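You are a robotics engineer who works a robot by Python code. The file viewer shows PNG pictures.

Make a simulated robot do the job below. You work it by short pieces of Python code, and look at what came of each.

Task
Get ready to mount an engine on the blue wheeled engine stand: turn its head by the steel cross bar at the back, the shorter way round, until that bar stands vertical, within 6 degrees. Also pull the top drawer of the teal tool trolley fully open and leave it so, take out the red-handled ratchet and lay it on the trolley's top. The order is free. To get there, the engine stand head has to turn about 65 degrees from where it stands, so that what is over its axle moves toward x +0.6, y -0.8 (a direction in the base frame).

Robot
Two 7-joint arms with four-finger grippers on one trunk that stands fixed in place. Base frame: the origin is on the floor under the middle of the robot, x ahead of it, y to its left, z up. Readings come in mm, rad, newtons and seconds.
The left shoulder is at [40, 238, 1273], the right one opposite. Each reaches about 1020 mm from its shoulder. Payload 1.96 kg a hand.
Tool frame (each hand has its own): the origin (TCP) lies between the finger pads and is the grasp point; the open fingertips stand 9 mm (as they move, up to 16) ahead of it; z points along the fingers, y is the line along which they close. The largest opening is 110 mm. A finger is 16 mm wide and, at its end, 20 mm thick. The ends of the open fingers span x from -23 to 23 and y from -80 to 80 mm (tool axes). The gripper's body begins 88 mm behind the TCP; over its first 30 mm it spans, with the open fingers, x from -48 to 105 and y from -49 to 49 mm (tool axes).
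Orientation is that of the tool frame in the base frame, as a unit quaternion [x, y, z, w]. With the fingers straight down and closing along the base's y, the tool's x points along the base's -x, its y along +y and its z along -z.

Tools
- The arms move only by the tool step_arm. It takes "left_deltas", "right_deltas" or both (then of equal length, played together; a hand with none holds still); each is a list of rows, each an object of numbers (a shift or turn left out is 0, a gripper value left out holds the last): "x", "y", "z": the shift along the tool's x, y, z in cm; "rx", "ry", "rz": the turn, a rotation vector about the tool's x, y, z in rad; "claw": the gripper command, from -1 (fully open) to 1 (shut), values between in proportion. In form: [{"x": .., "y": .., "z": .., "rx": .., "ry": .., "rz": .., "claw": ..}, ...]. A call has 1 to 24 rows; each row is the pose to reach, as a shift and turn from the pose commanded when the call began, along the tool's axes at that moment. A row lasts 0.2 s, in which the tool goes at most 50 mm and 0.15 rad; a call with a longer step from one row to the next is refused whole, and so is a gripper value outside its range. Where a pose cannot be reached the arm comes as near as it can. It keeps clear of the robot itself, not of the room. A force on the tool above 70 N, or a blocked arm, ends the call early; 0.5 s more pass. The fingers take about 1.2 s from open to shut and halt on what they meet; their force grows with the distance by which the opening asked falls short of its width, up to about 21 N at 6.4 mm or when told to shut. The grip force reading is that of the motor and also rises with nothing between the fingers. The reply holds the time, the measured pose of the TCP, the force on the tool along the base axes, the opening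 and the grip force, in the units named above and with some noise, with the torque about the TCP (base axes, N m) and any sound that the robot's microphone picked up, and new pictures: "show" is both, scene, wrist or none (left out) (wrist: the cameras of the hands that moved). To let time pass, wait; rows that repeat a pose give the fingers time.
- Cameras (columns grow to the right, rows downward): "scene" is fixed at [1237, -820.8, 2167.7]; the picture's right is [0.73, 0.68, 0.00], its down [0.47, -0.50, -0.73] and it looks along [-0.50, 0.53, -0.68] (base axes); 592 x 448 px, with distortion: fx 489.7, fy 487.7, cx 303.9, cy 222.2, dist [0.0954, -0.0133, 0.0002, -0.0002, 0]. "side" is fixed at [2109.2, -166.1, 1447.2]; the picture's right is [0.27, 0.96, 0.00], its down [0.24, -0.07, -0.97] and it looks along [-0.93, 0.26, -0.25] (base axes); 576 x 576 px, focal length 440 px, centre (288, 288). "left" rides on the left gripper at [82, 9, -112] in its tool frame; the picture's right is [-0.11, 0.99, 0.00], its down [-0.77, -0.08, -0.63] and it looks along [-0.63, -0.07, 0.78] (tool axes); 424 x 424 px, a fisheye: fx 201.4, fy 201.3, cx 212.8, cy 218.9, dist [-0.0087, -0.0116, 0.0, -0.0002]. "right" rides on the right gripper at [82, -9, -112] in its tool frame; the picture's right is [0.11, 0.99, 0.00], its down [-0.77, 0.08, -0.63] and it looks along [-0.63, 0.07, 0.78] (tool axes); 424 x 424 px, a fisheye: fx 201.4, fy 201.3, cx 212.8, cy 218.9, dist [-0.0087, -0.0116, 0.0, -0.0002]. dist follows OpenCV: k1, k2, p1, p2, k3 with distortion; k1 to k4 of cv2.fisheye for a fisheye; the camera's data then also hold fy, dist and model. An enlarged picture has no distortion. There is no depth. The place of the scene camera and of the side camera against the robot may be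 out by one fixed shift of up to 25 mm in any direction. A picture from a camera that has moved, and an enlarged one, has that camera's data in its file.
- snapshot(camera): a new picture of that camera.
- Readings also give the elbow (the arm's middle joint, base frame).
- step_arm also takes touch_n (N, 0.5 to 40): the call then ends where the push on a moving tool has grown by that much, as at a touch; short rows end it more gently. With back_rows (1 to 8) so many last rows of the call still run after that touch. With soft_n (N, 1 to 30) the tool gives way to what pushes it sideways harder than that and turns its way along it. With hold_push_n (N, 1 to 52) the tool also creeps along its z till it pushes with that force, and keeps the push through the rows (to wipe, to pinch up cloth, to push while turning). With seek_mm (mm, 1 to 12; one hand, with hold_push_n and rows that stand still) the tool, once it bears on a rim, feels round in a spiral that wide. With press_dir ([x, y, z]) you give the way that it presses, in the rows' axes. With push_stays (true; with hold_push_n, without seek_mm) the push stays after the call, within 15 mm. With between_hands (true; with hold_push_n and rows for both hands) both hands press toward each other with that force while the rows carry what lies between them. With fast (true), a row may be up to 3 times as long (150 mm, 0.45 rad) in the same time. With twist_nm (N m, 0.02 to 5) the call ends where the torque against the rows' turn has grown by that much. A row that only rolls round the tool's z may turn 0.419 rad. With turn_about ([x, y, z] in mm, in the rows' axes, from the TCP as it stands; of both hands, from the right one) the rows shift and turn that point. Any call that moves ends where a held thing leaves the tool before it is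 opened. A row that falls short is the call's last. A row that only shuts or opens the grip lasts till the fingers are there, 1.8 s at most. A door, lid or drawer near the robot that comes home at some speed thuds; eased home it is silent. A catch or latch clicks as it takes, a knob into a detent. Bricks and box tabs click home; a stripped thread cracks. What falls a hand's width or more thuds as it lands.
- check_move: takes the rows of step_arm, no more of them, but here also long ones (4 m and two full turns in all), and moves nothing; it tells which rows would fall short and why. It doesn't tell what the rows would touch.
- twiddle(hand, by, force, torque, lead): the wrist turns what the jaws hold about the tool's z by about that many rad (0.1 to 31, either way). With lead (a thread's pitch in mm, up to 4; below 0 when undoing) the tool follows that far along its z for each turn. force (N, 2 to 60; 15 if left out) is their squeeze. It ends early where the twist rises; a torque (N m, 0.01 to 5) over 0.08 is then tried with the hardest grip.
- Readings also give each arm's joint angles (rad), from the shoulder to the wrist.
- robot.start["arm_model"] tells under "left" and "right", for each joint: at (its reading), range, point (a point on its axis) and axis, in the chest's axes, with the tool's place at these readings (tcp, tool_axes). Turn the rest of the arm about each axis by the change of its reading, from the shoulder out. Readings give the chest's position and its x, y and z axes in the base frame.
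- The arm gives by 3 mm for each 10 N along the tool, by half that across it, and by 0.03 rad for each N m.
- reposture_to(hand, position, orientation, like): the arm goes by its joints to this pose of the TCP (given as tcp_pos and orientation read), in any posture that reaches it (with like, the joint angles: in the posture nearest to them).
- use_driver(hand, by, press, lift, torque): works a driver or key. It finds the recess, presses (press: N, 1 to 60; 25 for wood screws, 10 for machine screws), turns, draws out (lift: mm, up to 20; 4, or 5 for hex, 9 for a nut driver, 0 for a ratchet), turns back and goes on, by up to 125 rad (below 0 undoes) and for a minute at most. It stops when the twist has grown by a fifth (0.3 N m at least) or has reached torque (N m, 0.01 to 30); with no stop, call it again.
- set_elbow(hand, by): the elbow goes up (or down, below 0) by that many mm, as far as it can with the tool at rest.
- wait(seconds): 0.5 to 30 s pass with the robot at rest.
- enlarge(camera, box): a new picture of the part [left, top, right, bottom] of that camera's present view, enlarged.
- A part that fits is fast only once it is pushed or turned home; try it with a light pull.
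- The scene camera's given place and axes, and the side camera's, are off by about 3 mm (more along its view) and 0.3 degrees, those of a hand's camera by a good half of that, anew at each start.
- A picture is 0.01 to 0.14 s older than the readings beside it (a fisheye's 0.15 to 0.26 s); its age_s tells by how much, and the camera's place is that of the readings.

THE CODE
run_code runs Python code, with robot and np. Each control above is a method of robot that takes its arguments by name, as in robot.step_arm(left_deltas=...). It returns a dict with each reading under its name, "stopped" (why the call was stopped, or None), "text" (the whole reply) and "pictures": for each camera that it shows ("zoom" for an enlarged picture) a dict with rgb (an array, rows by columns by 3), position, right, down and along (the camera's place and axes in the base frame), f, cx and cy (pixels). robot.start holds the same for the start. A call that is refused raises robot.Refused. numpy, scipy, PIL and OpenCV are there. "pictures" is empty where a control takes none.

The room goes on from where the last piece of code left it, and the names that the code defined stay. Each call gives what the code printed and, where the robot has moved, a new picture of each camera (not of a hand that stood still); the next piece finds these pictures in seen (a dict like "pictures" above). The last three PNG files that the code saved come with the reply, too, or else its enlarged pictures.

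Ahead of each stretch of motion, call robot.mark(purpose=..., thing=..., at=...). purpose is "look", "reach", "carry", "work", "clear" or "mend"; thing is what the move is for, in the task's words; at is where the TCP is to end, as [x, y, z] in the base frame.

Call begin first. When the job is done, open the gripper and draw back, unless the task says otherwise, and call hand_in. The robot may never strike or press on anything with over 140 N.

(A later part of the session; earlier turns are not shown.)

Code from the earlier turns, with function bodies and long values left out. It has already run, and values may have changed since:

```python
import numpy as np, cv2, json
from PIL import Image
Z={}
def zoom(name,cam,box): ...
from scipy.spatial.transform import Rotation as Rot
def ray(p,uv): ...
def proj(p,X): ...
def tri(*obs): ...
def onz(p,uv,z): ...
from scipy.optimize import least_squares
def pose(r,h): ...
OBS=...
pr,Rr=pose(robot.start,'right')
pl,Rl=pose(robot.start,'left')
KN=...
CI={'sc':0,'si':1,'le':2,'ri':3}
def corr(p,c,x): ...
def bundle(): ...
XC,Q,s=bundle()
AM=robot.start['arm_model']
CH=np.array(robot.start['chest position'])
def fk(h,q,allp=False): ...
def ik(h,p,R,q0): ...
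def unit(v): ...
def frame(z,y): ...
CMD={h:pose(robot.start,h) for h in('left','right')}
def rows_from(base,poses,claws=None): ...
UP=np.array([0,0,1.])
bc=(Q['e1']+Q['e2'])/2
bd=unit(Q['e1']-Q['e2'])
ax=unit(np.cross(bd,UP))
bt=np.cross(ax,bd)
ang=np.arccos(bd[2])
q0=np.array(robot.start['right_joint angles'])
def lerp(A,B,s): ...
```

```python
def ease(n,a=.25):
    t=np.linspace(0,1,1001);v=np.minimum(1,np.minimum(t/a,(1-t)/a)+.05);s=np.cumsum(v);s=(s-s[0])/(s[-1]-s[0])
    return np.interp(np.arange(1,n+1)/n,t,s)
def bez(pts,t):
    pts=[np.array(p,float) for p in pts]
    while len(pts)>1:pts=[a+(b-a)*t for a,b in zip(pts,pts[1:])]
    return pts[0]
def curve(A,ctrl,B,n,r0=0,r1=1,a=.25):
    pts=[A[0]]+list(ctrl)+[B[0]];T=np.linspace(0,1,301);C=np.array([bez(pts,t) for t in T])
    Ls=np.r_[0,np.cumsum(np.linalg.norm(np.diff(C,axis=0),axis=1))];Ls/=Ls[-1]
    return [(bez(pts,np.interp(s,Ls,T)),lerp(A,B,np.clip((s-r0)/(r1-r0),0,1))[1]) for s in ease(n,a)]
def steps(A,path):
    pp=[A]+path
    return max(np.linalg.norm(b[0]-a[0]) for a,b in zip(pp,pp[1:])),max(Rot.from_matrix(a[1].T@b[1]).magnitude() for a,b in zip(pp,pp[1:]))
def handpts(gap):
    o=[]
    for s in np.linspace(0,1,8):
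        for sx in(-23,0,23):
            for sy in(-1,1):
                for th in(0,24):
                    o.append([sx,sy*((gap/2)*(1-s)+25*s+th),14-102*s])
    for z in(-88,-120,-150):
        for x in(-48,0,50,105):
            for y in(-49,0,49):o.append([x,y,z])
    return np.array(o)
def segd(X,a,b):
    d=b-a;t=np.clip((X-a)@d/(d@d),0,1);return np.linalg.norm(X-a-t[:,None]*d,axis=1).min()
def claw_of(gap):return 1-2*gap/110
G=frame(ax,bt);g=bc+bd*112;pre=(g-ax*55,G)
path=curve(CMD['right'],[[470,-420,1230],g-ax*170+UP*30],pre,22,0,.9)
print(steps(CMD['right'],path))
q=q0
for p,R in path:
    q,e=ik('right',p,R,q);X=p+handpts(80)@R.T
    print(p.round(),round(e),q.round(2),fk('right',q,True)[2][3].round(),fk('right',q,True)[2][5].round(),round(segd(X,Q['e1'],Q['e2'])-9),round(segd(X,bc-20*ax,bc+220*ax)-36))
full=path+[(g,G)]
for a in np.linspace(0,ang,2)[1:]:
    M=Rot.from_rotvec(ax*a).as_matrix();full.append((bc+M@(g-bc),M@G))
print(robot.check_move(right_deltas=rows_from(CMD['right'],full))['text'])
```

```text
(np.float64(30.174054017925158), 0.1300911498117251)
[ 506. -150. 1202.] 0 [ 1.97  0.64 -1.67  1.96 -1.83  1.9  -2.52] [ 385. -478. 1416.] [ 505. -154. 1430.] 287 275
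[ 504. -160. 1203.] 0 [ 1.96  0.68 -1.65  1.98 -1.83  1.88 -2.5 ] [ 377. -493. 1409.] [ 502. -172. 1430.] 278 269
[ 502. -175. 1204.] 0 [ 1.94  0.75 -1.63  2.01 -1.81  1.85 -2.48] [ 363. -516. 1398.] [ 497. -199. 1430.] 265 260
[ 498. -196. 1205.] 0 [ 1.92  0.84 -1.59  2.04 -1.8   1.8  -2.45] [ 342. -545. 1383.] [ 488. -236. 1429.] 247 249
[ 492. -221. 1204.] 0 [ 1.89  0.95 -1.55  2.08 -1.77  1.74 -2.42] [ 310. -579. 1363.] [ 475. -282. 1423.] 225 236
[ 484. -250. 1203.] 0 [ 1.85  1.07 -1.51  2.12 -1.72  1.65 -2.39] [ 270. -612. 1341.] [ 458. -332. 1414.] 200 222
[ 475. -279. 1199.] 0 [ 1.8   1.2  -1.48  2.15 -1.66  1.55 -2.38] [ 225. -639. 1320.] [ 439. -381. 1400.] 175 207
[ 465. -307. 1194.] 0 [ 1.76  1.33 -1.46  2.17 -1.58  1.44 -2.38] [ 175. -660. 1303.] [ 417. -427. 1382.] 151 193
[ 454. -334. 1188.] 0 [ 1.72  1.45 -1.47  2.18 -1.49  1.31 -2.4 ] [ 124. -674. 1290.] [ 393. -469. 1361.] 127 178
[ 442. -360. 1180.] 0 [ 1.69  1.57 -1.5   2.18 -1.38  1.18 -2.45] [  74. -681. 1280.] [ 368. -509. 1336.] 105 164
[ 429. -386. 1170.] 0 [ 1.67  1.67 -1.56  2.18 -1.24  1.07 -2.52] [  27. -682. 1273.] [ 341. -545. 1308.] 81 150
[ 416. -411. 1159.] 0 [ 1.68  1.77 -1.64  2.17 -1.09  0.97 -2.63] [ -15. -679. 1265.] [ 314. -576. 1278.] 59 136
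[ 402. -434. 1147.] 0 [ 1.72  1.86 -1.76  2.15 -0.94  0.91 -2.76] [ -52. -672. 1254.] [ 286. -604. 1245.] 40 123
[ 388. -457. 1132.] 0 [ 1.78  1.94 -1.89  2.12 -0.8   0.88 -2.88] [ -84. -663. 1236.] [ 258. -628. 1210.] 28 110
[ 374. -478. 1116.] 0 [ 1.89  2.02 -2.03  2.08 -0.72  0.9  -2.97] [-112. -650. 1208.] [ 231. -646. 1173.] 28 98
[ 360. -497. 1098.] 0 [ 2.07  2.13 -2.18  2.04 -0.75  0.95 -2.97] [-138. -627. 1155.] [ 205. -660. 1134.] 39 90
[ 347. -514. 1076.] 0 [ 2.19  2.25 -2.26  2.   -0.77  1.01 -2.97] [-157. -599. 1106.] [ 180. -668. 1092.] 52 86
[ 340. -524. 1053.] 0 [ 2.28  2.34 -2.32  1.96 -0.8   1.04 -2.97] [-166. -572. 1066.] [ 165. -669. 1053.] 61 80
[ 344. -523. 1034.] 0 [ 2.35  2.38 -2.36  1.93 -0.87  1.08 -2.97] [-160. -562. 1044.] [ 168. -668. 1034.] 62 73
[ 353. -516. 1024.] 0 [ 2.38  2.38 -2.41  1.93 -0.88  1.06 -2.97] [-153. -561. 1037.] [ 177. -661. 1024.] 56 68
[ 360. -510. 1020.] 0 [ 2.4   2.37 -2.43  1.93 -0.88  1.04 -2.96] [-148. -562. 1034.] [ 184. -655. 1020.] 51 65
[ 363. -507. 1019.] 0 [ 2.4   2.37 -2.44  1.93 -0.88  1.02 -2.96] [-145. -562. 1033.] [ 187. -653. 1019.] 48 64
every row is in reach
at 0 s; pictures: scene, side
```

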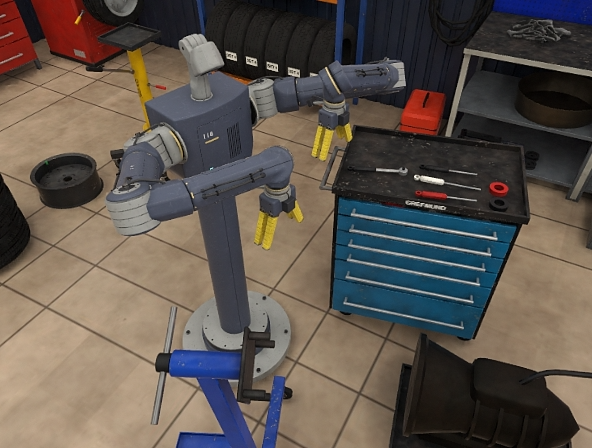

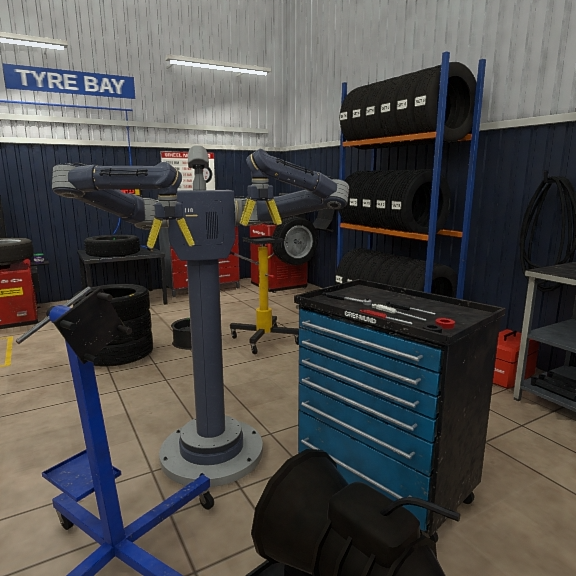

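```python
def brief(r,h):
    print('stopped:',r['stopped'],'| t',r['t'],'| pos',r[h+'_tcp_pos'],'| F',r[h+'_contact_force'],'| T',r[h+'_wrist_torque'],'| gap',r[h+'_finger_gap'],r[h+'_grasp_force'],'| q',r[h+'_joint angles'])
LAST={}
def go(h,path,claws=None,**kw):
    r=robot.step_arm(**{h+'_deltas':rows_from(CMD[h],path,claws)},**kw)
    LAST['r']=r
    m=pose(r,h)
    print('off aim',m[0]-path[-1][0],Rot.from_matrix(m[1]@path[-1][1].T).as_rotvec())
    CMD[h]=(np.array(path[-1][0]),path[-1][1]) if not r['stopped'] and 'soft_n' not in kw else m
    brief(r,h);return r
path=curve(CMD['right'],[[460,-450,1240],g-ax*180+UP*35],pre,22,0,.9)
print(min(segd(p+handpts(80)@R.T,Q['e1'],Q['e2'])-9 for p,R in path))
c=robot.check_move(right_deltas=rows_from(CMD['right'],path))['text'];print(c)
if 'every row' in c:
    robot.mark(purpose='reach',thing='steel cross bar of the engine stand',at=g.tolist())
    r=go('right',path,list(np.linspace(-1,claw_of(60),22)))
```

```text
40.00113575941279
every row is in reach
off aim [ 1.552  0.957 -0.192] [-0.    -0.001  0.003]
stopped: None | t 4.8 | pos [364.4, -506.4, 1019.1] | F [0.0, 0.0, -0.8] | T [0.0, -0.04, 0.04] | gap 61.2 2.4 | q [2.409, 2.374, -2.442, 1.932, -0.894, 1.03, -2.953]
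at 5 s; pictures: scene, right, side
```

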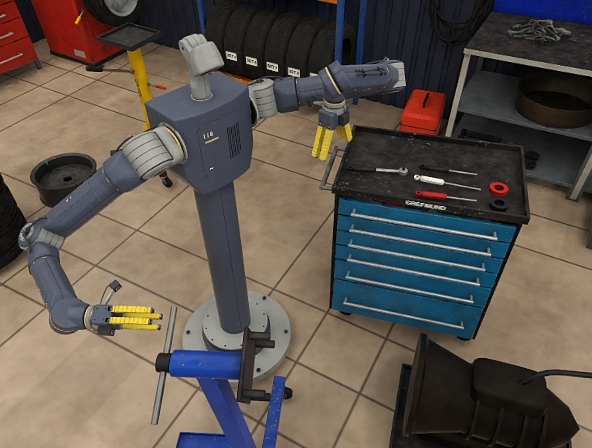

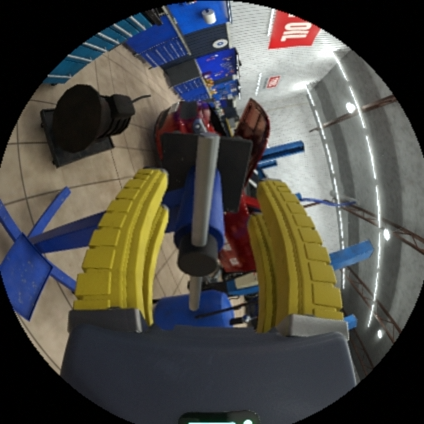

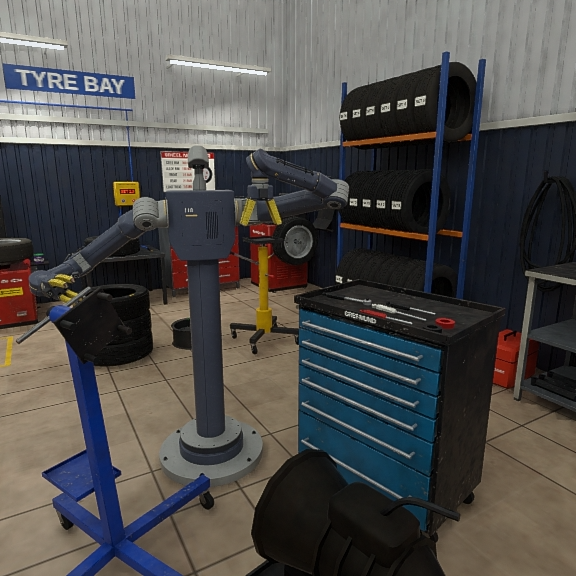

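```python
p=zoom('ri_c','right',[120,120,290,320])
def overlay(name,pts,out=None,sc=2,p=None):
    p=p or Z[name];im=cv2.resize(p['rgb'],None,fx=sc,fy=sc,interpolation=cv2.INTER_CUBIC)
    for X in pts:
        u=(proj(corr(p,name[:2],XC),X)+.5)*sc-.5;cv2.drawMarker(im,(int(round(u[0])),int(round(u[1]))),(0,255,0),cv2.MARKER_CROSS,8,1)
    Image.fromarray(im).save((out or name)+'.png')
overlay('ri_c',[Q['e1']+s*bt*9 for s in(-1,1)]+[Q['e2']+s*bt*9 for s in(-1,1)]+[g,bc-20*ax])
print(proj(corr(p,'ri',XC),Q['e1']),proj(corr(p,'ri',XC),Q['e2']))
```

```text
ri_c {'position': array([ 228.7, -519.6, 1046.5]), 'right': array([ 0.205, -0.25 ,  0.946]), 'down': array([-0.016, -0.968, -0.252]), 'along': array([ 0.979,  0.037, -0.203]), 'f': 355.9, 'cx': 230.8, 'cy': 209.0, 'age_s': 0.229, 'rgb': (424, 424, 3)}
[234.437  54.28 ] [199.366 373.676]
at 5 s; pictures: ri_c.png
```

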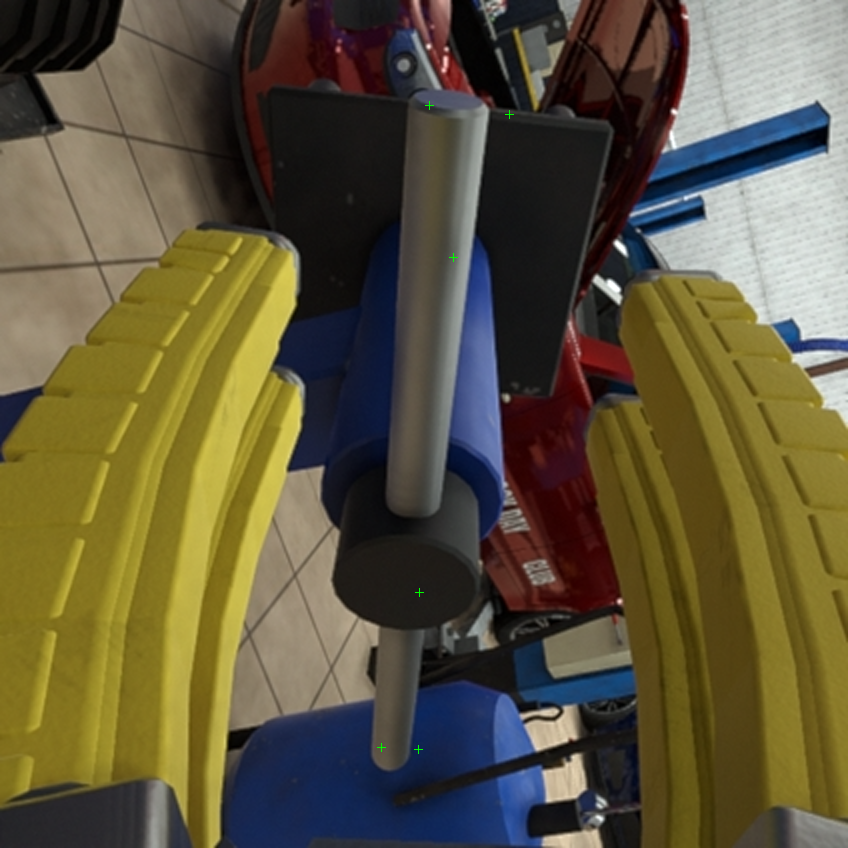

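```python
OBS['e1'].append(('ri_c',(224,51.5)));OBS['e2'].append(('ri_c',(195,376)))
XC,Q,s=bundle();print(XC[:3],XC[3:].reshape(4,6),s.cost,Q['e1'],Q['e2'],Q['h1L'],Q['h1R'])
print(proj(corr(Z['ri_c'],'ri',XC),Q['e1']),proj(corr(Z['ri_c'],'ri',XC),Q['e2']))
bc=(Q['e1']+Q['e2'])/2;bd=unit(Q['e1']-Q['e2']);ax=unit(np.cross(bd,UP));bt=np.cross(ax,bd)
ang=np.arccos(bd[2]);print(bc,bd,ax,bt,np.degrees(ang))
gold=g;G=frame(ax,bt);g=bc+bd*112+ax*2;print(G.T@(g-gold))
assert np.linalg.norm(g-gold)<10
path=curve(CMD['right'],[g-ax*30],(g,G),5,a=.4)
r=go('right',path+[(g,G)],[claw_of(56),claw_of(52),claw_of(48),claw_of(44),claw_of(40),1])
print(r['text'])
```

```text
[ -6.577   7.249 -12.158] [[-0.178 -0.251  2.007 -1.938 -1.931  0.614]
 [ 0.033  0.225 -0.993 -0.199 -1.018  1.048]
 [ 0.226  0.783  1.276 -0.33  -0.964  1.544]
 [ 2.891 -0.615 -1.803  1.742  1.755  0.687]] 12.492905632645433 [ 382.843 -445.434 1032.912] [ 554.071 -653.578  907.59 ] [359.544 389.817 815.868] [850.183 658.615 815.898]
[224.184  51.743] [194.917 375.633]
[ 468.457 -549.506  970.251] [-0.576  0.7    0.422] [ 0.772  0.635 -0.   ] [ 0.268 -0.326  0.907] 65.06276546917621
[ 0.837 -2.396  1.781]
off aim [ 1.119  1.006 -2.173] [ 0.001 -0.002 -0.003]
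stopped: None | t 7.1 | pos [406.6, -468.8, 1015.3] | F [1.4, 0.5, 0.4] | T [0.01, 0.02, 0.01] | gap 13.4 20.4 | q [2.539, 2.375, -2.562, 1.983, -0.984, 0.901, -2.815]
t: 7.1
left_tcp_pos: [399.1, 201.2, 1255.5]
left_orientation: [-0.042, 0.999, 0.0, 0.001]
left_contact_force: [-0.8, -0.4, 0.4]
left_wrist_torque: [-0.03, 0.0, 0.0]
left_finger_gap: 110.0
left_grasp_force: 0.0
left_joint angles: [1.796, 0.766, -1.18, 2.224, -2.009, 2.414, -2.409]
left_elbow: [370.7, 522.4, 1361.8]
right_tcp_pos: [406.6, -468.8, 1015.3]
right_orientation: [0.433, 0.558, 0.69, 0.158]
right_contact_force: [1.4, 0.5, 0.4]
right_wrist_torque: [0.01, 0.02, 0.01]
right_finger_gap: 13.4
right_grasp_force: 20.4
right_joint angles: [2.539, 2.375, -2.562, 1.983, -0.984, 0.901, -2.815]
right_elbow: [-111.5, -555.2, 1004.9]
right joints allow a turn about the tool's z of: [5.76, -0.349]
chest position: [-0.3, -0.3, 1273.5]
chest axes: [[1.0, 0.0001, -0.0001], [-0.0001, 1.0, 0.0], [0.0001, 0.0, 1.0]]
at 7 s; pictures: scene, right, side
```

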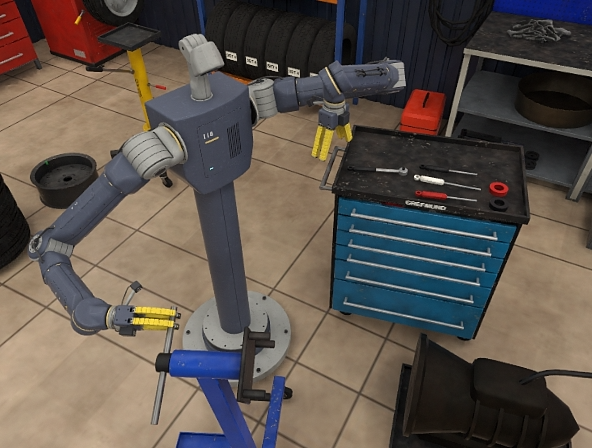

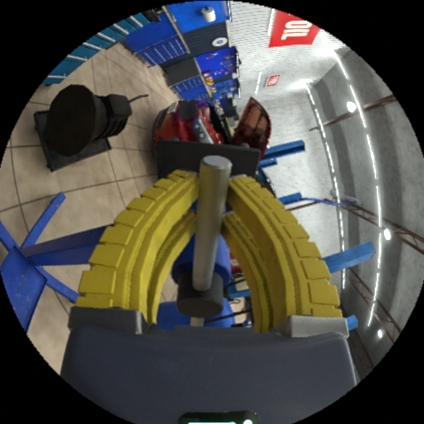

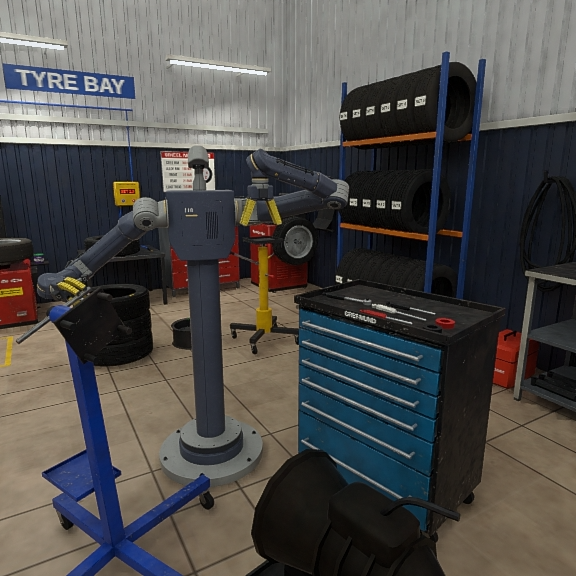

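```python
def arc(a):
    M=Rot.from_rotvec(ax*a).as_matrix();return (bc+M@(g-bc),M@G)
path=[arc(ang*s) for s in ease(18,.2)]
robot.mark(purpose='work',thing='steel cross bar of the engine stand',at=path[-1][0].tolist())
r=go('right',path,touch_n=38)
print(r['text'])
zoom('sc_stand2','scene',[130,290,290,448]);zoom('si_stand2','side',[0,240,140,380]);
```

```text
off aim [ 0.899  1.936 -2.651] [-0.013 -0.006  0.007]
stopped: None | t 12.9 | pos [470.9, -546.3, 1079.6] | F [-1.7, 7.3, -1.8] | T [-0.3, -0.26, -0.02] | gap 12.7 20.7 | q [2.672, 2.161, -2.56, 1.768, -0.885, 0.983, -1.674]
t: 12.9
left_tcp_pos: [399.0, 201.4, 1255.6]
left_orientation: [-0.042, 0.999, -0.001, 0.001]
left_contact_force: [0.4, -1.5, 0.3]
left_wrist_torque: [0.02, 0.03, -0.01]
left_finger_gap: 110.0
left_grasp_force: 0.1
left_joint angles: [1.796, 0.766, -1.18, 2.224, -2.009, 2.414, -2.409]
left_elbow: [370.7, 522.4, 1361.8]
right_tcp_pos: [470.9, -546.3, 1079.6]
right_orientation: [0.664, 0.246, 0.665, -0.236]
right_contact_force: [-1.7, 7.3, -1.8]
right_wrist_torque: [-0.3, -0.26, -0.02]
right_finger_gap: 12.7
right_grasp_force: 20.7
right_joint angles: [2.672, 2.161, -2.56, 1.768, -0.885, 0.983, -1.674]
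right_elbow: [-38.3, -616.5, 1053.9]
right joints allow a turn about the tool's z of: [4.538, -1.396]
chest position: [-0.4, -0.1, 1273.5]
chest axes: [[1.0, 0.0001, 0.0], [-0.0001, 1.0, -0.0002], [0.0, 0.0002, 1.0]]
sc_stand2 {'position': array([1237. , -820.8, 2167.7]), 'right': array([0.729, 0.684, 0.   ]), 'down': array([ 0.467, -0.498, -0.731]), 'along': array([-0.5  ,  0.533, -0.683]), 'f': 1421.0, 'cx': 564.6, 'cy': -195.1, 'age_s': 0.045, 'rgb': (450, 592, 3)}
si_stand2 {'position': array([2109.2, -166.1, 1447.2]), 'right': array([0.268, 0.964, 0.   ]), 'down': array([ 0.236, -0.066, -0.97 ]), 'along': array([-0.934,  0.26 , -0.245]), 'f': 1811.8, 'cx': 1184.9, 'cy': 197.5, 'age_s': 0.036, 'rgb': (576, 576, 3)}
at 13 s; pictures: scene, right, side, sc_stand2.png, si_stand2.png
```

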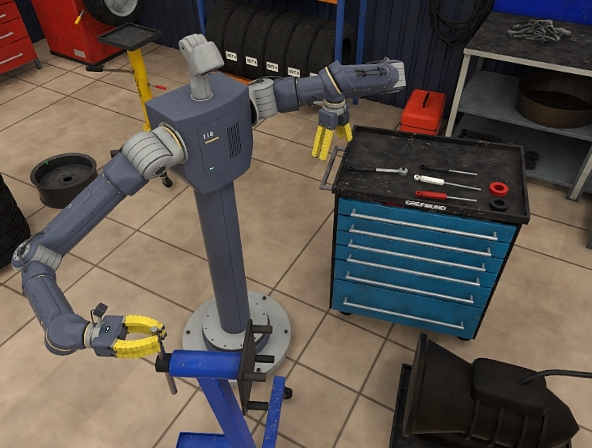

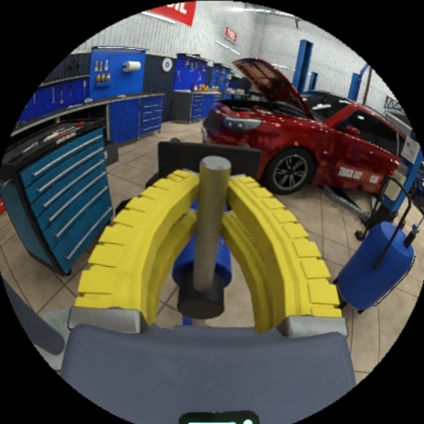

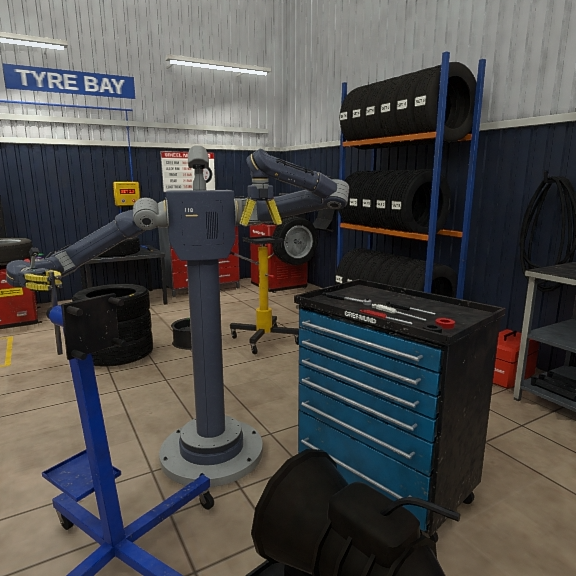

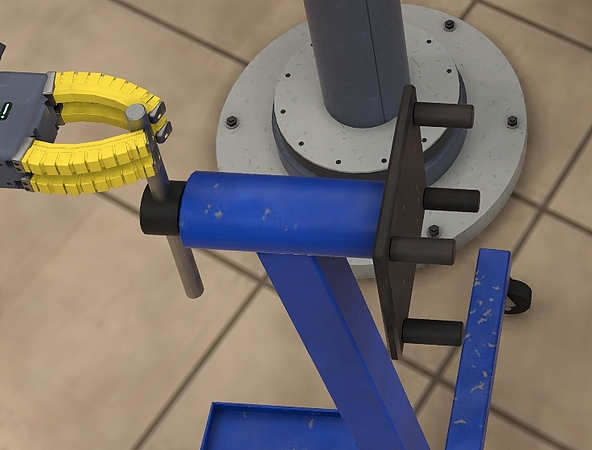

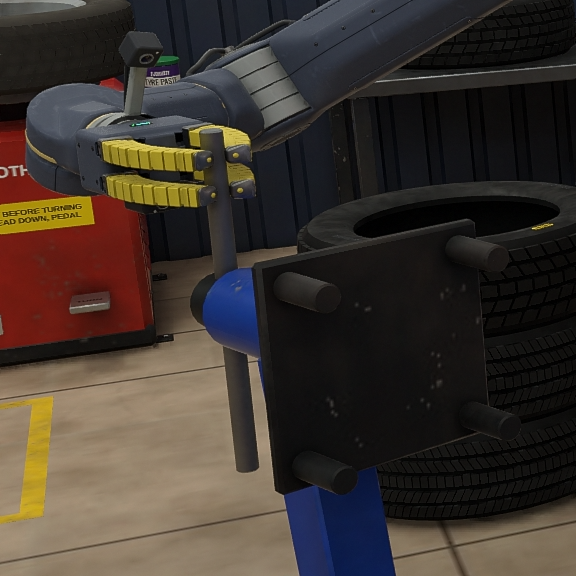

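```python
def C(n):return corr(Z[n],n[:2],XC)
a=tri((C('sc_stand2'),(136,112)),(C('si_stand2'),(211,131)));b=tri((C('sc_stand2'),(195,291)),(C('si_stand2'),(247,468)))
d=unit(a[0]-b[0]);print(a,b,d,np.degrees(np.arccos(d[2])))
hu=unit((Q['h1R']-Q['h1L'])*[1,1,0]);hn=np.cross(hu,UP);print(hu,hn,np.linalg.norm(Q['h1R']-Q['h1L']))
def T_(X):X=np.array(X)-Q['h1L'];return np.array([X@hu,X@hn,X[2]+Q['h1L'][2]])
def B_(u,n,z):X=Q['h1L']+u*hu+n*hn;X[2]=z;return X
for k in Q:
    if k[0]!='e' and k[:3]!='peg':print(k,T_(Q[k]).round())
ql=np.array(robot.start['left_joint angles'])
for u in (100,180,280):
  for tilt in (25,40,55):
    for sg in (1,-1):
        t=np.radians(tilt);z=-UP*np.cos(t)-hn*np.sin(t);H=frame(z,sg*hn);hp=B_(u,0,816)
        pre=(hp-z*60,H)
        path=[lerp(CMD['left'],pre,s) for s in np.linspace(.2,1,5)]+[(hp+hn*d,H) for d in(0,100,200,300,350,400)]
        q=ql;er=[];qs=[]
        for p,R in path:
            q,e=ik('left',p,R,q);er.append(e);qs.append(q)
        print(u,tilt,sg,'x.u',round(H[:,0]@hu),'turn',round(np.degrees(Rot.from_matrix(H@Rl.T).magnitude())),'err',np.round(er),qs[5].round(2),qs[-2].round(2))
        print('   ',robot.check_move(left_deltas=rows_from(CMD['left'],path))['text'][:300])
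```

```text
(array([ 468.11 , -546.491, 1120.031]), [0.5, 0.5]) (array([ 473.064, -553.062,  822.587]), [0.5, 0.5]) [-0.017  0.022  1.   ] 1.5847720816972344
[0.877 0.48  0.   ] [ 0.48  -0.877  0.   ] 559.4450486771431
h1L [  0.   0. 816.]
h2L [ -0.  -0. 726.]
h1R [559.   0. 816.]
h2R [559.  -1. 726.]
postL [  7. -36. 814.]
postR [552. -35. 814.]
dTL [-62. -43. 852.]
dTR [617. -44. 852.]
dBL [-61. -41. 775.]
dBR [619. -38. 777.]
topFL [-92. -39. 913.]
topFR [649. -35. 913.]
topBL [ -88. -520.  910.]
topBR [ 652. -512.  916.]
redtape [ 547. -203.  907.]
blktape [ 547. -108.  907.]
redring [246. -97. 904.]
whring [ 231. -199.  904.]
redtip [ 467. -108.  899.]
whtip [ 482. -183.  900.]
blkring [ -46. -193.  905.]
blkhead [ 172. -230.  905.]
blktip [ 468. -280.  900.]
blkring2 [ 247. -281.  903.]
100 25 1 x.u 1 turn 157 err [  0.  86. 166. 264. 385. 400. 368. 349. 337. 330. 325.] [ 1.71  0.08 -2.54  2.48 -2.46  1.41 -2.97] [ 1.62  0.3  -2.54  1.77 -2.83  0.35 -2.97]
    left hand would fall short: row 2, 3, 4, 5, 6, 7, 8, 9, 10, 11 (row 2: joint 7 at its end (1 is at the shoulder); short by 75.0 mm and 0.471 rad; another posture of the arm reaches the last pose)
100 25 -1 x.u -1 turn 35 err [0. 0. 0. 0. 0. 0. 0. 0. 0. 0. 0.] [ 1.17  0.99 -1.72  1.85 -2.64  1.98 -2.33] [ 1.25  0.22 -1.69  1.15 -2.56  2.12 -2.38]
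    every row is in reach
100 40 1 x.u 1 turn 158 err [  0. 105. 189. 285. 401. 417. 393. 382. 382. 383. 386.] [ 1.68  0.01 -2.54  2.48 -2.32  1.44 -2.97] [ 1.86 -0.07 -2.54  2.18 -2.41  0.92 -2.97]
    left hand would fall short: row 2, 3, 4, 5, 6, 7, 8, 9, 10, 11 (row 2: joint 7 at its end (1 is at the shoulder); short by 83.0 mm and 0.506 rad; another posture of the arm reaches the last pose)
100 40 -1 x.u -1 turn 46 err [0. 0. 0. 0. 0. 0. 0. 0. 0. 0. 0.] [ 1.28  0.84 -1.93  1.75 -2.69  2.18 -2.36] [ 1.28  0.03 -1.9   0.86 -2.55  2.29 -2.59]
    every row is in reach
100 55 1 x.u 1 turn 159 err [  0. 120. 215. 311. 426. 439. 423. 420. 427. 433. 439.] [ 1.63 -0.02 -2.54  2.48 -2.21  1.49 -2.97] [ 1.9  -0.17 -2.54  2.25 -2.25  0.96 -2.97]
    left hand would fall short: row 2, 3, 4, 5, 6, 7, 8, 9, 10, 11 (row 2: joint 7 at its end (1 is at the shoulder); short by 87.0 mm and 0.541 rad; no clear posture reaches the last pose from here; it does with the tool turned by [-0.227, -0.367, -0.297] rad about the base axes)
100 55 -1 x.u -1 turn 60 err [ 0.  0.  0.  0.  0.  0.  0.  0.  0.  1. 30.] [ 1.34  0.67 -2.14  1.61 -2.68  2.33 -2.41] [ 1.22 -0.28 -2.54  0.28 -2.17  2.39 -2.97]
    left hand would fall short: row 11 (row 11: joint 3, 7 at its end (1 is at the shoulder); short by 48.0 mm and 0.0 rad; no clear posture reaches the last pose from here; it does with the tool turned by [-0.454, -0.244, 0.0] rad about the base axes)
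180 25 1 x.u 1 turn 157 err [  0. 102. 195. 305. 438. 453. 198. 178. 165. 163. 166.] [ 1.75  0.2  -2.54  2.48 -2.55  1.44 -2.97] [ 1.33 -0.13 -2.54  0.06 -2.83 -2.52 -1.36]
    left hand would fall short: row 2, 3, 4, 5, 6, 7, 8, 9, 10, 11 (row 2: joint 7 at its end (1 is at the shoulder); short by 91.0 mm and 0.524 rad; another posture of the arm reaches the last pose)
180 25 -1 x.u -1 turn 35 err [0. 0. 0. 0. 0. 0. 0. 0. 0. 0. 0.] [ 1.21  0.93 -1.7   1.59 -2.58  1.92 -2.51] [ 1.26  0.14 -1.69  0.79 -2.51  2.03 -2.61]
    every row is in reach
180 40 1 x.u 1 turn 158 err [  4. 121. 219. 328. 457. 472. 450. 437. 145. 146. 153.] [ 1.72  0.11 -2.54  2.48 -2.4   1.48 -2.97] [ 1.29 -0.22 -2.54  0.06 -2.83 -2.83 -1.  ]
    left hand would fall short: row 2, 3, 4, 5, 6, 7, 8, 9, 10, 11 (row 2: joint 7 at its end (1 is at the shoulder); short by 93.0 mm and 0.541 rad; no clear posture reaches the last pose from here; it does with the tool turned by [-0.192, -0.419, -0.244] rad about the base axes)
180 40 -1 x.u -1 turn 46 err [ 0.  0.  0.  0.  0.  0.  0.  0.  0.  5. 32.] [ 1.3   0.79 -1.91  1.49 -2.65  2.1  -2.54] [ 1.22 -0.18 -1.89  0.17 -2.56  2.15 -2.97]
    left hand would fall short: row 10, 11 (row 10: joint 7 at its end (1 is at the shoulder); short by 7.0 mm and 0.0 rad; no clear posture reaches the last pose from here; it does with the tool turned by [-0.192, -0.419, -0.244] rad about the base axes)
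180 55 1 x.u 1 turn 159 err [  8. 138. 244. 355. 482. 495. 480. 476. 476. 478. 481.] [ 1.68  0.07 -2.54  2.48 -2.28  1.52 -2.97] [ 1.79  0.04 -2.54  2.09 -2.39  0.97 -2.97]
    left hand would fall short: row 1, 2, 3, 4, 5, 6, 7, 8, 9, 10, 11 (row 1: joint 7 at its end (1 is at the shoulder); short by 4.0 mm and 0.035 rad; no clear posture reaches the last pose from here)
180 55 -1 x.u -1 turn 60 err [ 0.  0.  0.  0.  0.  0.  0.  0. 15. 40. 67.] [ 1.35  0.62 -2.13  1.34 -2.66  2.25 -2.59] [ 1.24 -0.23 -2.54  0.24 -2.12  2.24 -2.97]
    left hand would fall short: row 9, 10, 11 (row 9: joint 3, 7 at its end (1 is at the shoulder); short by 24.0 mm and 0.0 rad; no clear posture reaches the last pose from here)
280 25 1 x.u 1 turn 157 err [  9. 122. 229. 355. 185. 199. 191. 185. 188. 194. 203.] [ 1.27  0.45 -2.54  0.06 -2.83 -2.21 -2.18] [ 1.37 -0.02 -2.54  0.06 -2.83 -2.36 -1.59]
    left hand would fall short: row 1, 2, 3, 4, 5, 6, 7, 8, 9, 10, 11 (row 1: joint 7 at its end (1 is at the shoulder); short by 3.0 mm and 0.017 rad; no clear posture reaches the last pose from here)
280 25 -1 x.u -1 turn 35 err [ 0.  0.  0.  0.  0.  0.  0.  0.  8. 30. 53.] [ 1.24  0.81 -1.68  1.18 -2.5   1.84 -2.75] [ 1.26 -0.05 -1.64  0.17 -2.47  1.82 -2.93]
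    left hand would fall short: row 9, 10, 11 (row 9: joint 7 at its end (1 is at the shoulder); short by 16.0 mm and 0.0 rad; no clear posture reaches the last pose from here)
280 40 1 x.u 1 turn 158 err [ 15. 141. 254. 381. 528. 212. 194. 184. 187. 196. 208.] [ 1.28  0.25 -2.54  0.06 -2.83 -2.83 -1.4 ] [ 1.34 -0.15 -2.54  0.06 -2.83 -2.83 -1.08]
    left hand would fall short: row 1, 2, 3, 4, 5, 6, 7, 8, 9, 10, 11 (row 1: joint 7 at its end (1 is at the shoulder); short by 6.0 mm and 0.035 rad; no clear posture reaches the last pose from here)
280 40 -1 x.u -1 turn 46 err [ 0.  0.  0.  0.  0.  0.  0.  0. 38. 61. 86.] [ 1.29  0.66 -1.88  1.06 -2.59  1.99 -2.78] [ 1.27 -0.11 -2.03  0.17 -2.32  1.95 -2.94]
    left hand would fall short: row 9, 10, 11 (row 9: joint 7 at its end (1 is at the shoulder); short by 87.0 mm and 0.0 rad; no clear posture reaches the last pose from here)
280 55 1 x.u 1 turn 159 err [ 20. 159. 279. 409. 553. 566. 201. 191. 195. 203. 216.] [ 1.74  0.18 -2.54  2.48 -2.37  1.55 -2.97] [ 1.32 -0.15 -2.54  0.06 -2.83 -2.83 -1.02]
    left hand would fall short: row 1, 2, 3, 4, 5, 6, 7, 8, 9, 10, 11 (row 1: joint 7 at its end (1 is at the shoulder); short by 9.0 mm and 0.052 rad; no clear posture reaches the last pose from here)
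280 55 -1 x.u -1 turn 60 err [  0.   0.   0.   0.   0.   0.   0.  28.  69.  93. 119.] [ 1.3   0.5  -2.1   0.87 -2.62  2.12 -2.86] [ 1.27 -0.16 -2.54  0.19 -2.05  2.06 -2.97]
    left hand would fall short: row 8, 9, 10, 11 (row 8: joint 3, 7 at its end (1 is at the shoulder); short by 64.0 mm and 0.0 rad; no clear posture reaches the last pose from here)
at 13 s; pictures: scene, side
```

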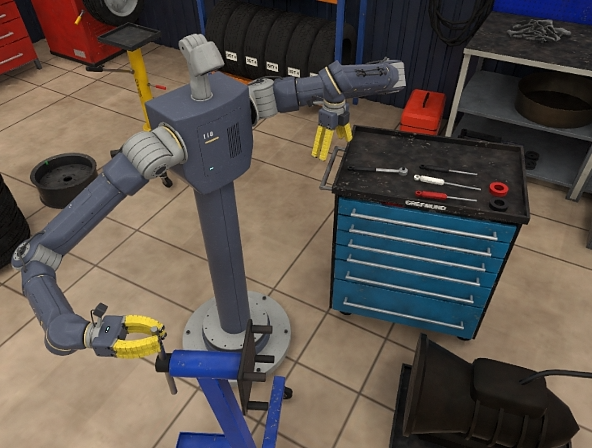

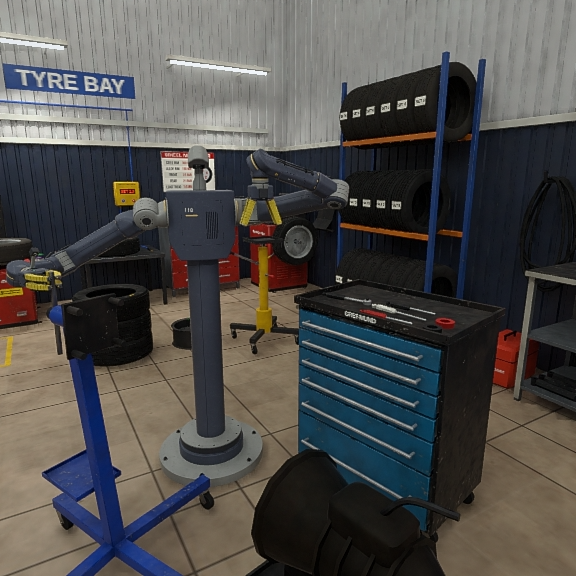

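```python
A=CMD['right'];Bk=(A[0]-ax*125+UP*35,A[1])
path=[A]+curve(A,[A[0]-ax*70],Bk,7,a=.35)
c=robot.check_move(right_deltas=rows_from(A,path))['text'];print(c);assert 'every row' in c
robot.mark(purpose='clear',thing='steel cross bar of the engine stand',at=Bk[0].tolist())
r=go('right',path,[claw_of(55)]*8)
assert not r['stopped']
t=np.radians(45);hz=-UP*np.cos(t)-hn*np.sin(t);H=frame(hz,-hn);hp=B_(100,0,816)
pre=(hp-hz*50,H)
path=curve(CMD['left'],[hp-hz*170],pre,16,0,.85);print(steps(CMD['left'],path))
c=robot.check_move(left_deltas=rows_from(CMD['left'],path+[(hp+hn*d,H) for d in (0,200,380)]))['text'];print(c);assert 'every row' in c
robot.mark(purpose='reach',thing='top drawer handle of the tool trolley',at=hp.tolist())
r=go('left',path,list(np.linspace(-1,claw_of(32),16)))
```

```text
every row is in reach
off aim [ 1.932  0.548 -0.951] [-0.001  0.004 -0.001]
stopped: None | t 16.0 | pos [375.4, -627.1, 1116.3] | F [-0.3, -0.9, 0.2] | T [0.0, -0.02, -0.01] | gap 56.6 3.2 | q [2.423, 2.206, -2.197, 1.681, -0.899, 1.293, -1.756]
(np.float64(37.536071016320875), 0.08416448637049498)
every row is in reach
off aim [-1.732 -0.258 -1.055] [0.006 0.006 0.001]
stopped: None | t 19.6 | pos [462.5, 406.6, 850.3] | F [0.2, -0.2, 0.0] | T [0.01, 0.0, 0.01] | gap 34.1 3.9 | q [1.44, 0.702, -2.117, 1.724, -2.534, 2.199, -2.302]
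at 20 s; pictures: scene, right, left, side
```

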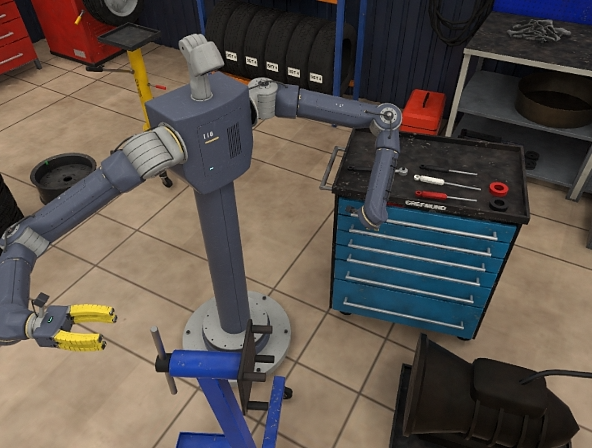

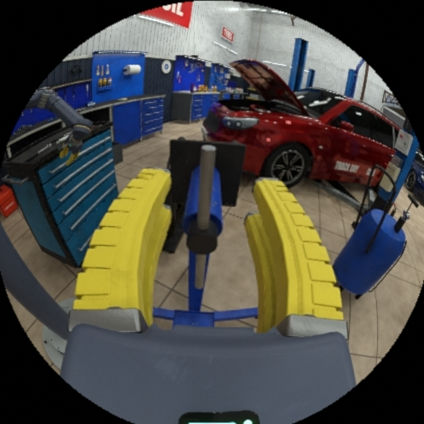

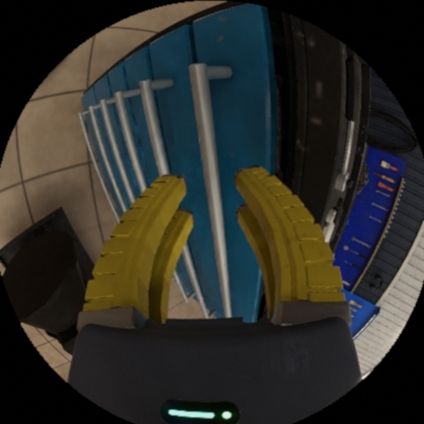

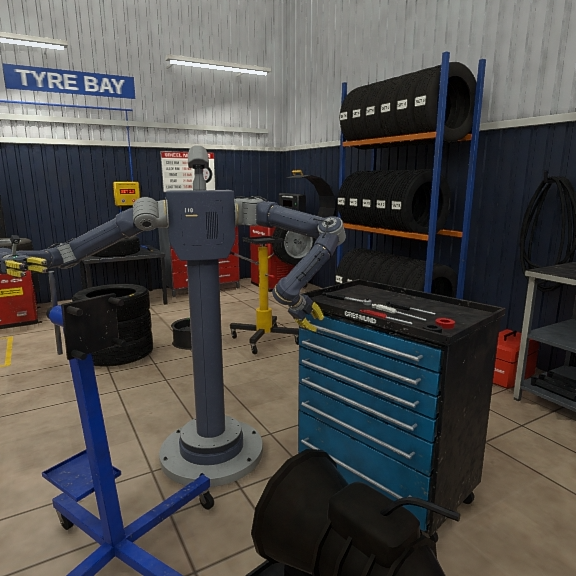

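```python
Z['le_h']=seen['left']
overlay('le_h',[Q[k] for k in('h1L','h2L','postL','h1R','dTL','dBL')]+[B_(u,0,816) for u in(50,100,200,300)],sc=3)
for k in('h1L','h2L','postL','h1R','dTL','dBL'):print(k,proj(C('le_h'),Q[k]))
```

```text
h1L [198.953  64.331]
h2L [143.788  80.614]
postL [229.667  71.195]
h1R [232.093 339.667]
dTL [263.289  -0.553]
dBL [194.982  19.448]
at 20 s; pictures: le_h.png
```

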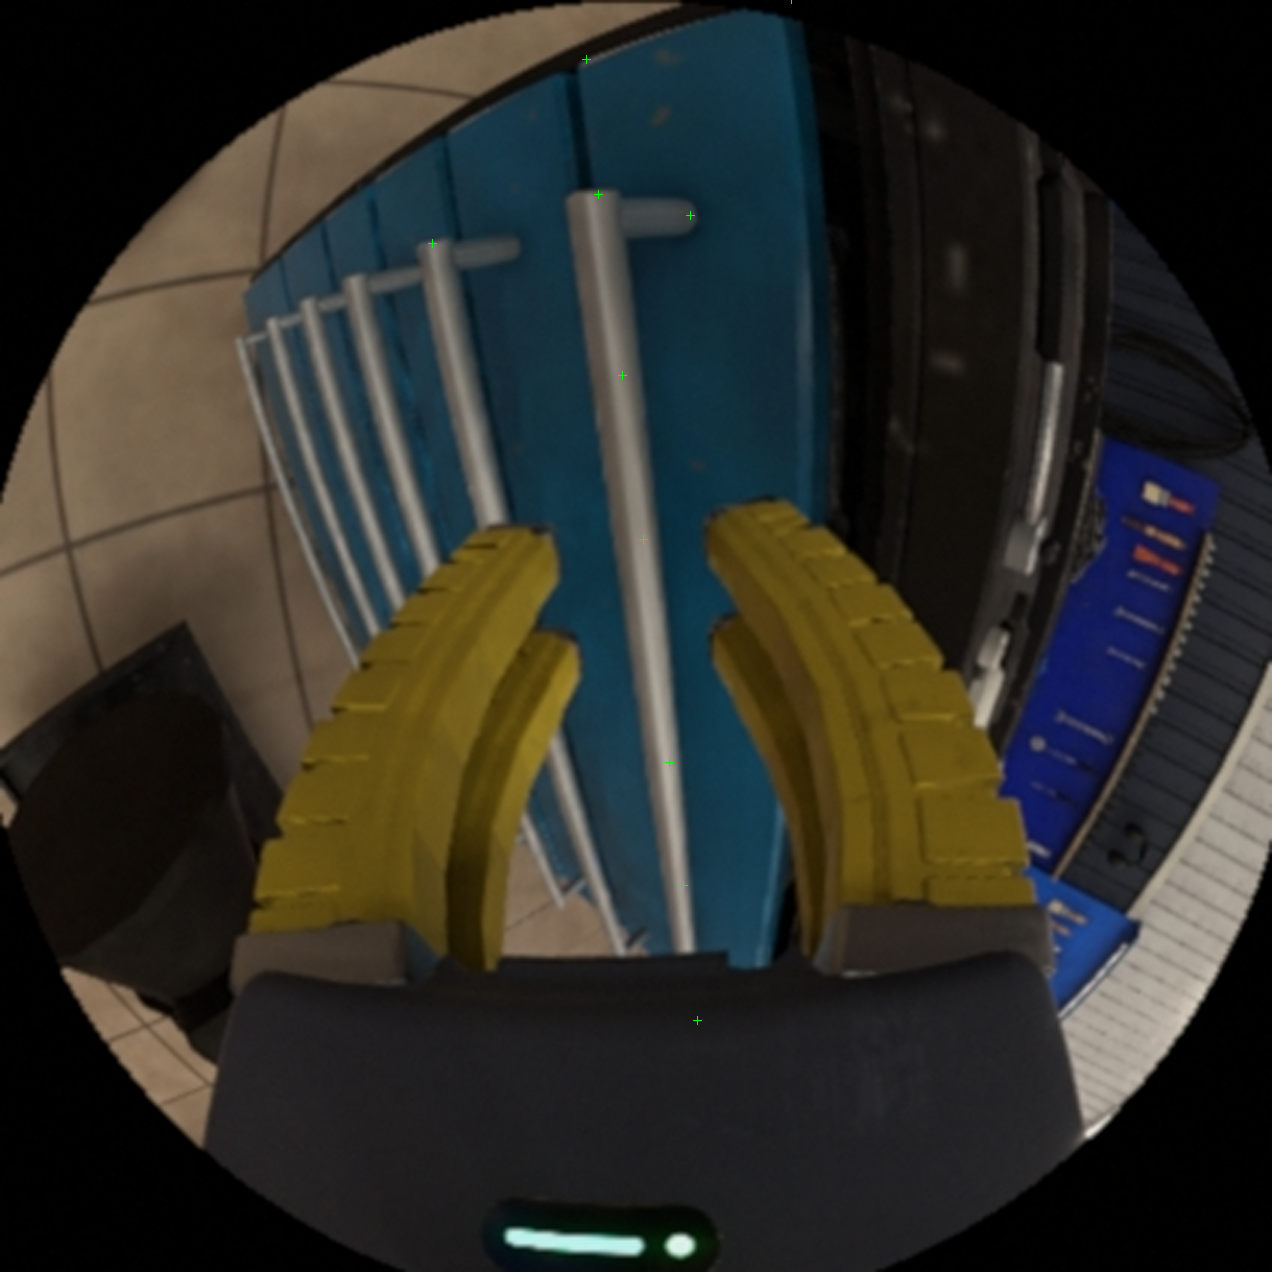

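```python
hp=hp-H[:,1]*1.0
path=curve(CMD['left'],[],(hp,H),5,a=.4)
r=go('left',path+[(hp,H)],[claw_of(27)]*5+[1])
```

```text
off aim [-0.885 -0.644 -1.893] [ 0.  0. -0.]
stopped: None | t 21.6 | pos [446.7, 436.6, 813.4] | F [0.9, -0.6, -0.1] | T [-0.03, 0.0, -0.02] | gap 11.6 21.0 | q [1.375, 0.752, -2.126, 1.707, -2.562, 2.112, -2.274]
at 22 s; pictures: scene, left, side
```

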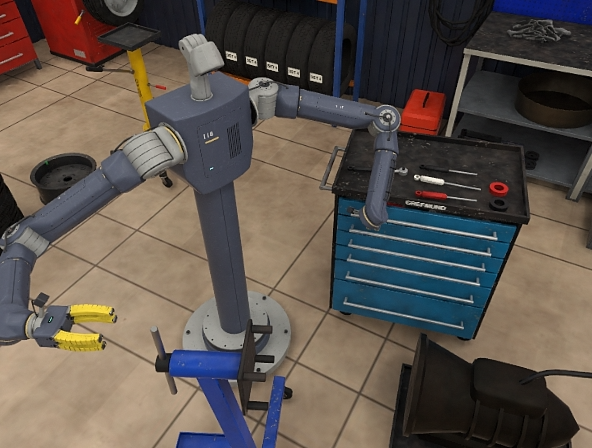

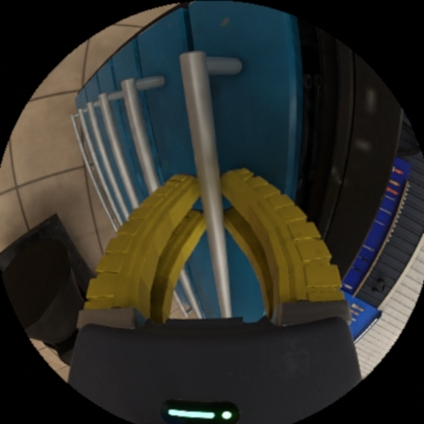

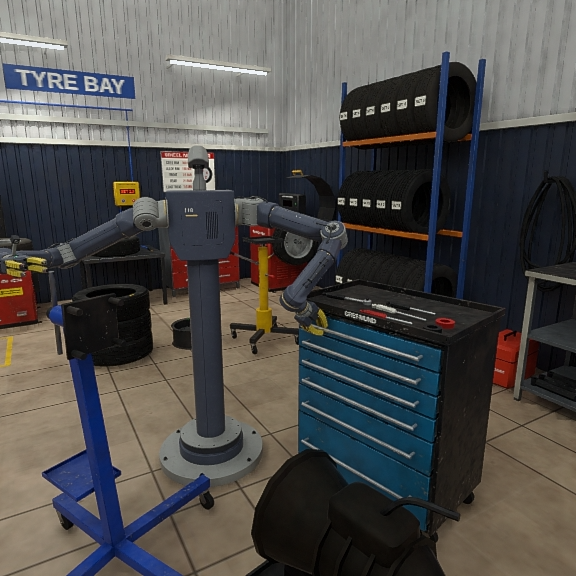

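```python
robot.mark(purpose='work',thing='top drawer of the tool trolley',at=(hp+hn*340).tolist())
r=go('left',[(hp+hn*180*s,H) for s in ease(14,.25)])
print([l for l in r['text'].split('\n') if 'right' not in l and 'chest' not in l])
F=np.array(r['left_contact_force'])
if not r['stopped'] and r['left_finger_gap']>8 and np.linalg.norm(F)<22:
    r=go('left',[(hp+hn*d,H) for d in np.linspace(190,400,22)],touch_n=14)
    print(r['text']);print(T_(r['left_tcp_pos']))
```

```text
off aim [-2.869 -0.583 -1.493] [0.002 0.004 0.003]
stopped: None | t 24.9 | pos [531.2, 278.8, 813.8] | F [-3.8, -0.2, 1.7] | T [-0.02, 0.03, -0.01] | gap 11.1 20.8 | q [1.347, 0.382, -2.042, 1.381, -2.475, 2.229, -2.351]
['t: 24.9', 'left_tcp_pos: [531.2, 278.8, 813.8]', 'left_orientation: [-0.23, 0.894, 0.372, -0.097]', 'left_contact_force: [-3.8, -0.2, 1.7]', 'left_wrist_torque: [-0.02, 0.03, -0.01]', 'left_finger_gap: 11.1', 'left_grasp_force: 20.8', 'left_joint angles: [1.347, 0.382, -2.042, 1.381, -2.475, 2.229, -2.351]', 'left_elbow: [449.8, 376.9, 1161.6]', "left joints allow a turn about the tool's z of: [0.873, -5.585]"]
off aim [-30.073  51.16   -1.593] [0.004 0.007 0.003]
stopped: stopped in row 18 (left hand): the force on the tool changed by as much as was asked; the commanded pose now lies on the row's line, as far along as the tool got | t 32.4 | pos [609.7, 137.6, 813.7] | F [-3.1, 2.2, 0.8] | T [0.01, 0.05, -0.01] | gap 11.1 21.2 | q [1.312, -0.038, -2.091, 0.77, -2.375, 2.271, -2.608]
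t: 32.4
left_tcp_pos: [609.7, 137.6, 813.7]
left_orientation: [-0.229, 0.893, 0.373, -0.098]
left_contact_force: [-3.1, 2.2, 0.8]
left_wrist_torque: [0.01, 0.05, -0.01]
left_finger_gap: 11.1
left_grasp_force: 21.2
left_joint angles: [1.312, -0.038, -2.091, 0.77, -2.375, 2.271, -2.608]
left_elbow: [459.8, 193.9, 1143.5]
right_tcp_pos: [373.4, -628.3, 1117.3]
right_orientation: [0.667, 0.239, 0.664, -0.239]
right_contact_force: [0.2, 0.4, 0.2]
right_wrist_torque: [-0.01, 0.0, -0.01]
right_finger_gap: 56.6
right_grasp_force: 2.6
right_joint angles: [2.421, 2.206, -2.196, 1.681, -0.897, 1.295, -1.758]
right_elbow: [-104.2, -609.9, 1078.8]
left joints allow a turn about the tool's z of: [0.349, -5.76]
chest position: [-0.4, -0.2, 1273.5]
chest axes: [[1.0, -0.0003, 0.0], [0.0003, 1.0, -0.0001], [0.0, 0.0001, 1.0]]
stopped in row 18 (left hand): the force on the tool changed by as much as was asked; the commanded pose now lies on the row's line, as far along as the tool got
[ 98.206 341.39  813.7  ]
at 32 s; pictures: scene, left, side
```

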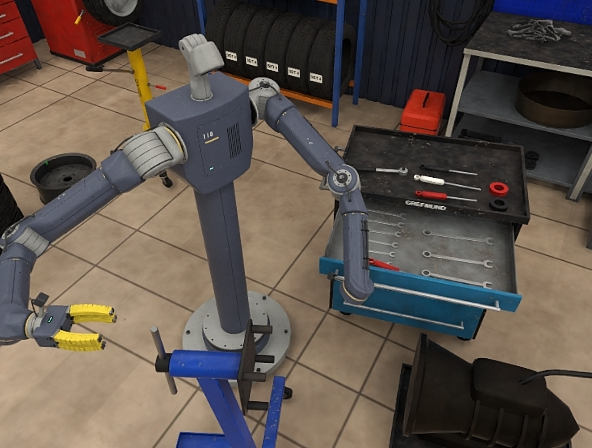

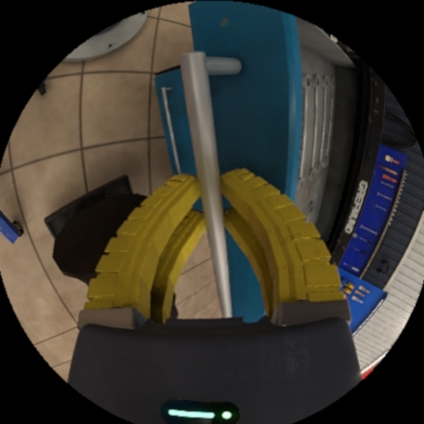

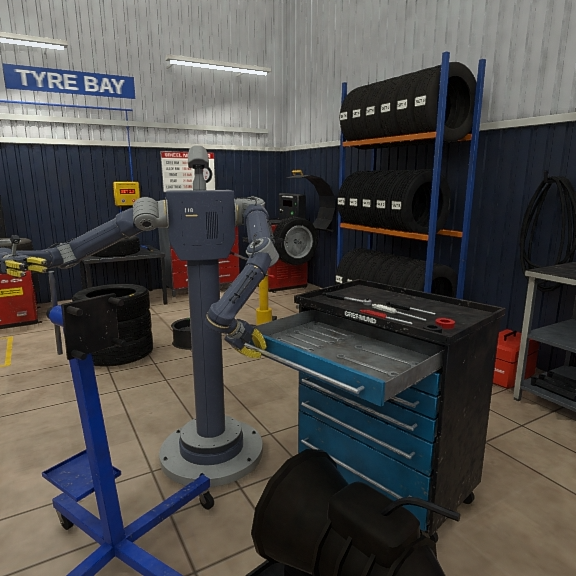

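```python
zoom('sc_dr','scene',[315,165,535,330])
zoom('sc_dr2','scene',[335,230,435,305])
zoom('si_dr','side',[240,280,450,420])
print(proj(C('sc_dr'),Q['redtape']),proj(C('sc_dr'),Q['redring']))
```

```text
sc_dr {'position': array([1237. , -820.8, 2167.7]), 'right': array([0.729, 0.684, 0.   ]), 'down': array([ 0.467, -0.498, -0.731]), 'along': array([-0.5  ,  0.533, -0.683]), 'f': 1336.3, 'cx': -28.3, 'cy': 156.4, 'age_s': 0.048, 'rgb': (450, 592, 3)}
sc_dr2 {'position': array([1237. , -820.8, 2167.7]), 'right': array([0.729, 0.684, 0.   ]), 'down': array([ 0.467, -0.498, -0.731]), 'along': array([-0.5  ,  0.533, -0.683]), 'f': 2921.1, 'cx': -185.1, 'cy': -45.4, 'age_s': 0.048, 'rgb': (450, 592, 3)}
si_dr {'position': array([2109.2, -166.1, 1447.2]), 'right': array([0.268, 0.964, 0.   ]), 'down': array([ 0.236, -0.066, -0.97 ]), 'along': array([-0.934,  0.26 , -0.245]), 'f': 1207.8, 'cx': 131.7, 'cy': 117.9, 'age_s': 0.038, 'rgb': (576, 576, 3)}
[495.983  61.668] [282.325  75.317]
at 32 s; pictures: sc_dr.png, sc_dr2.png, si_dr.png
```

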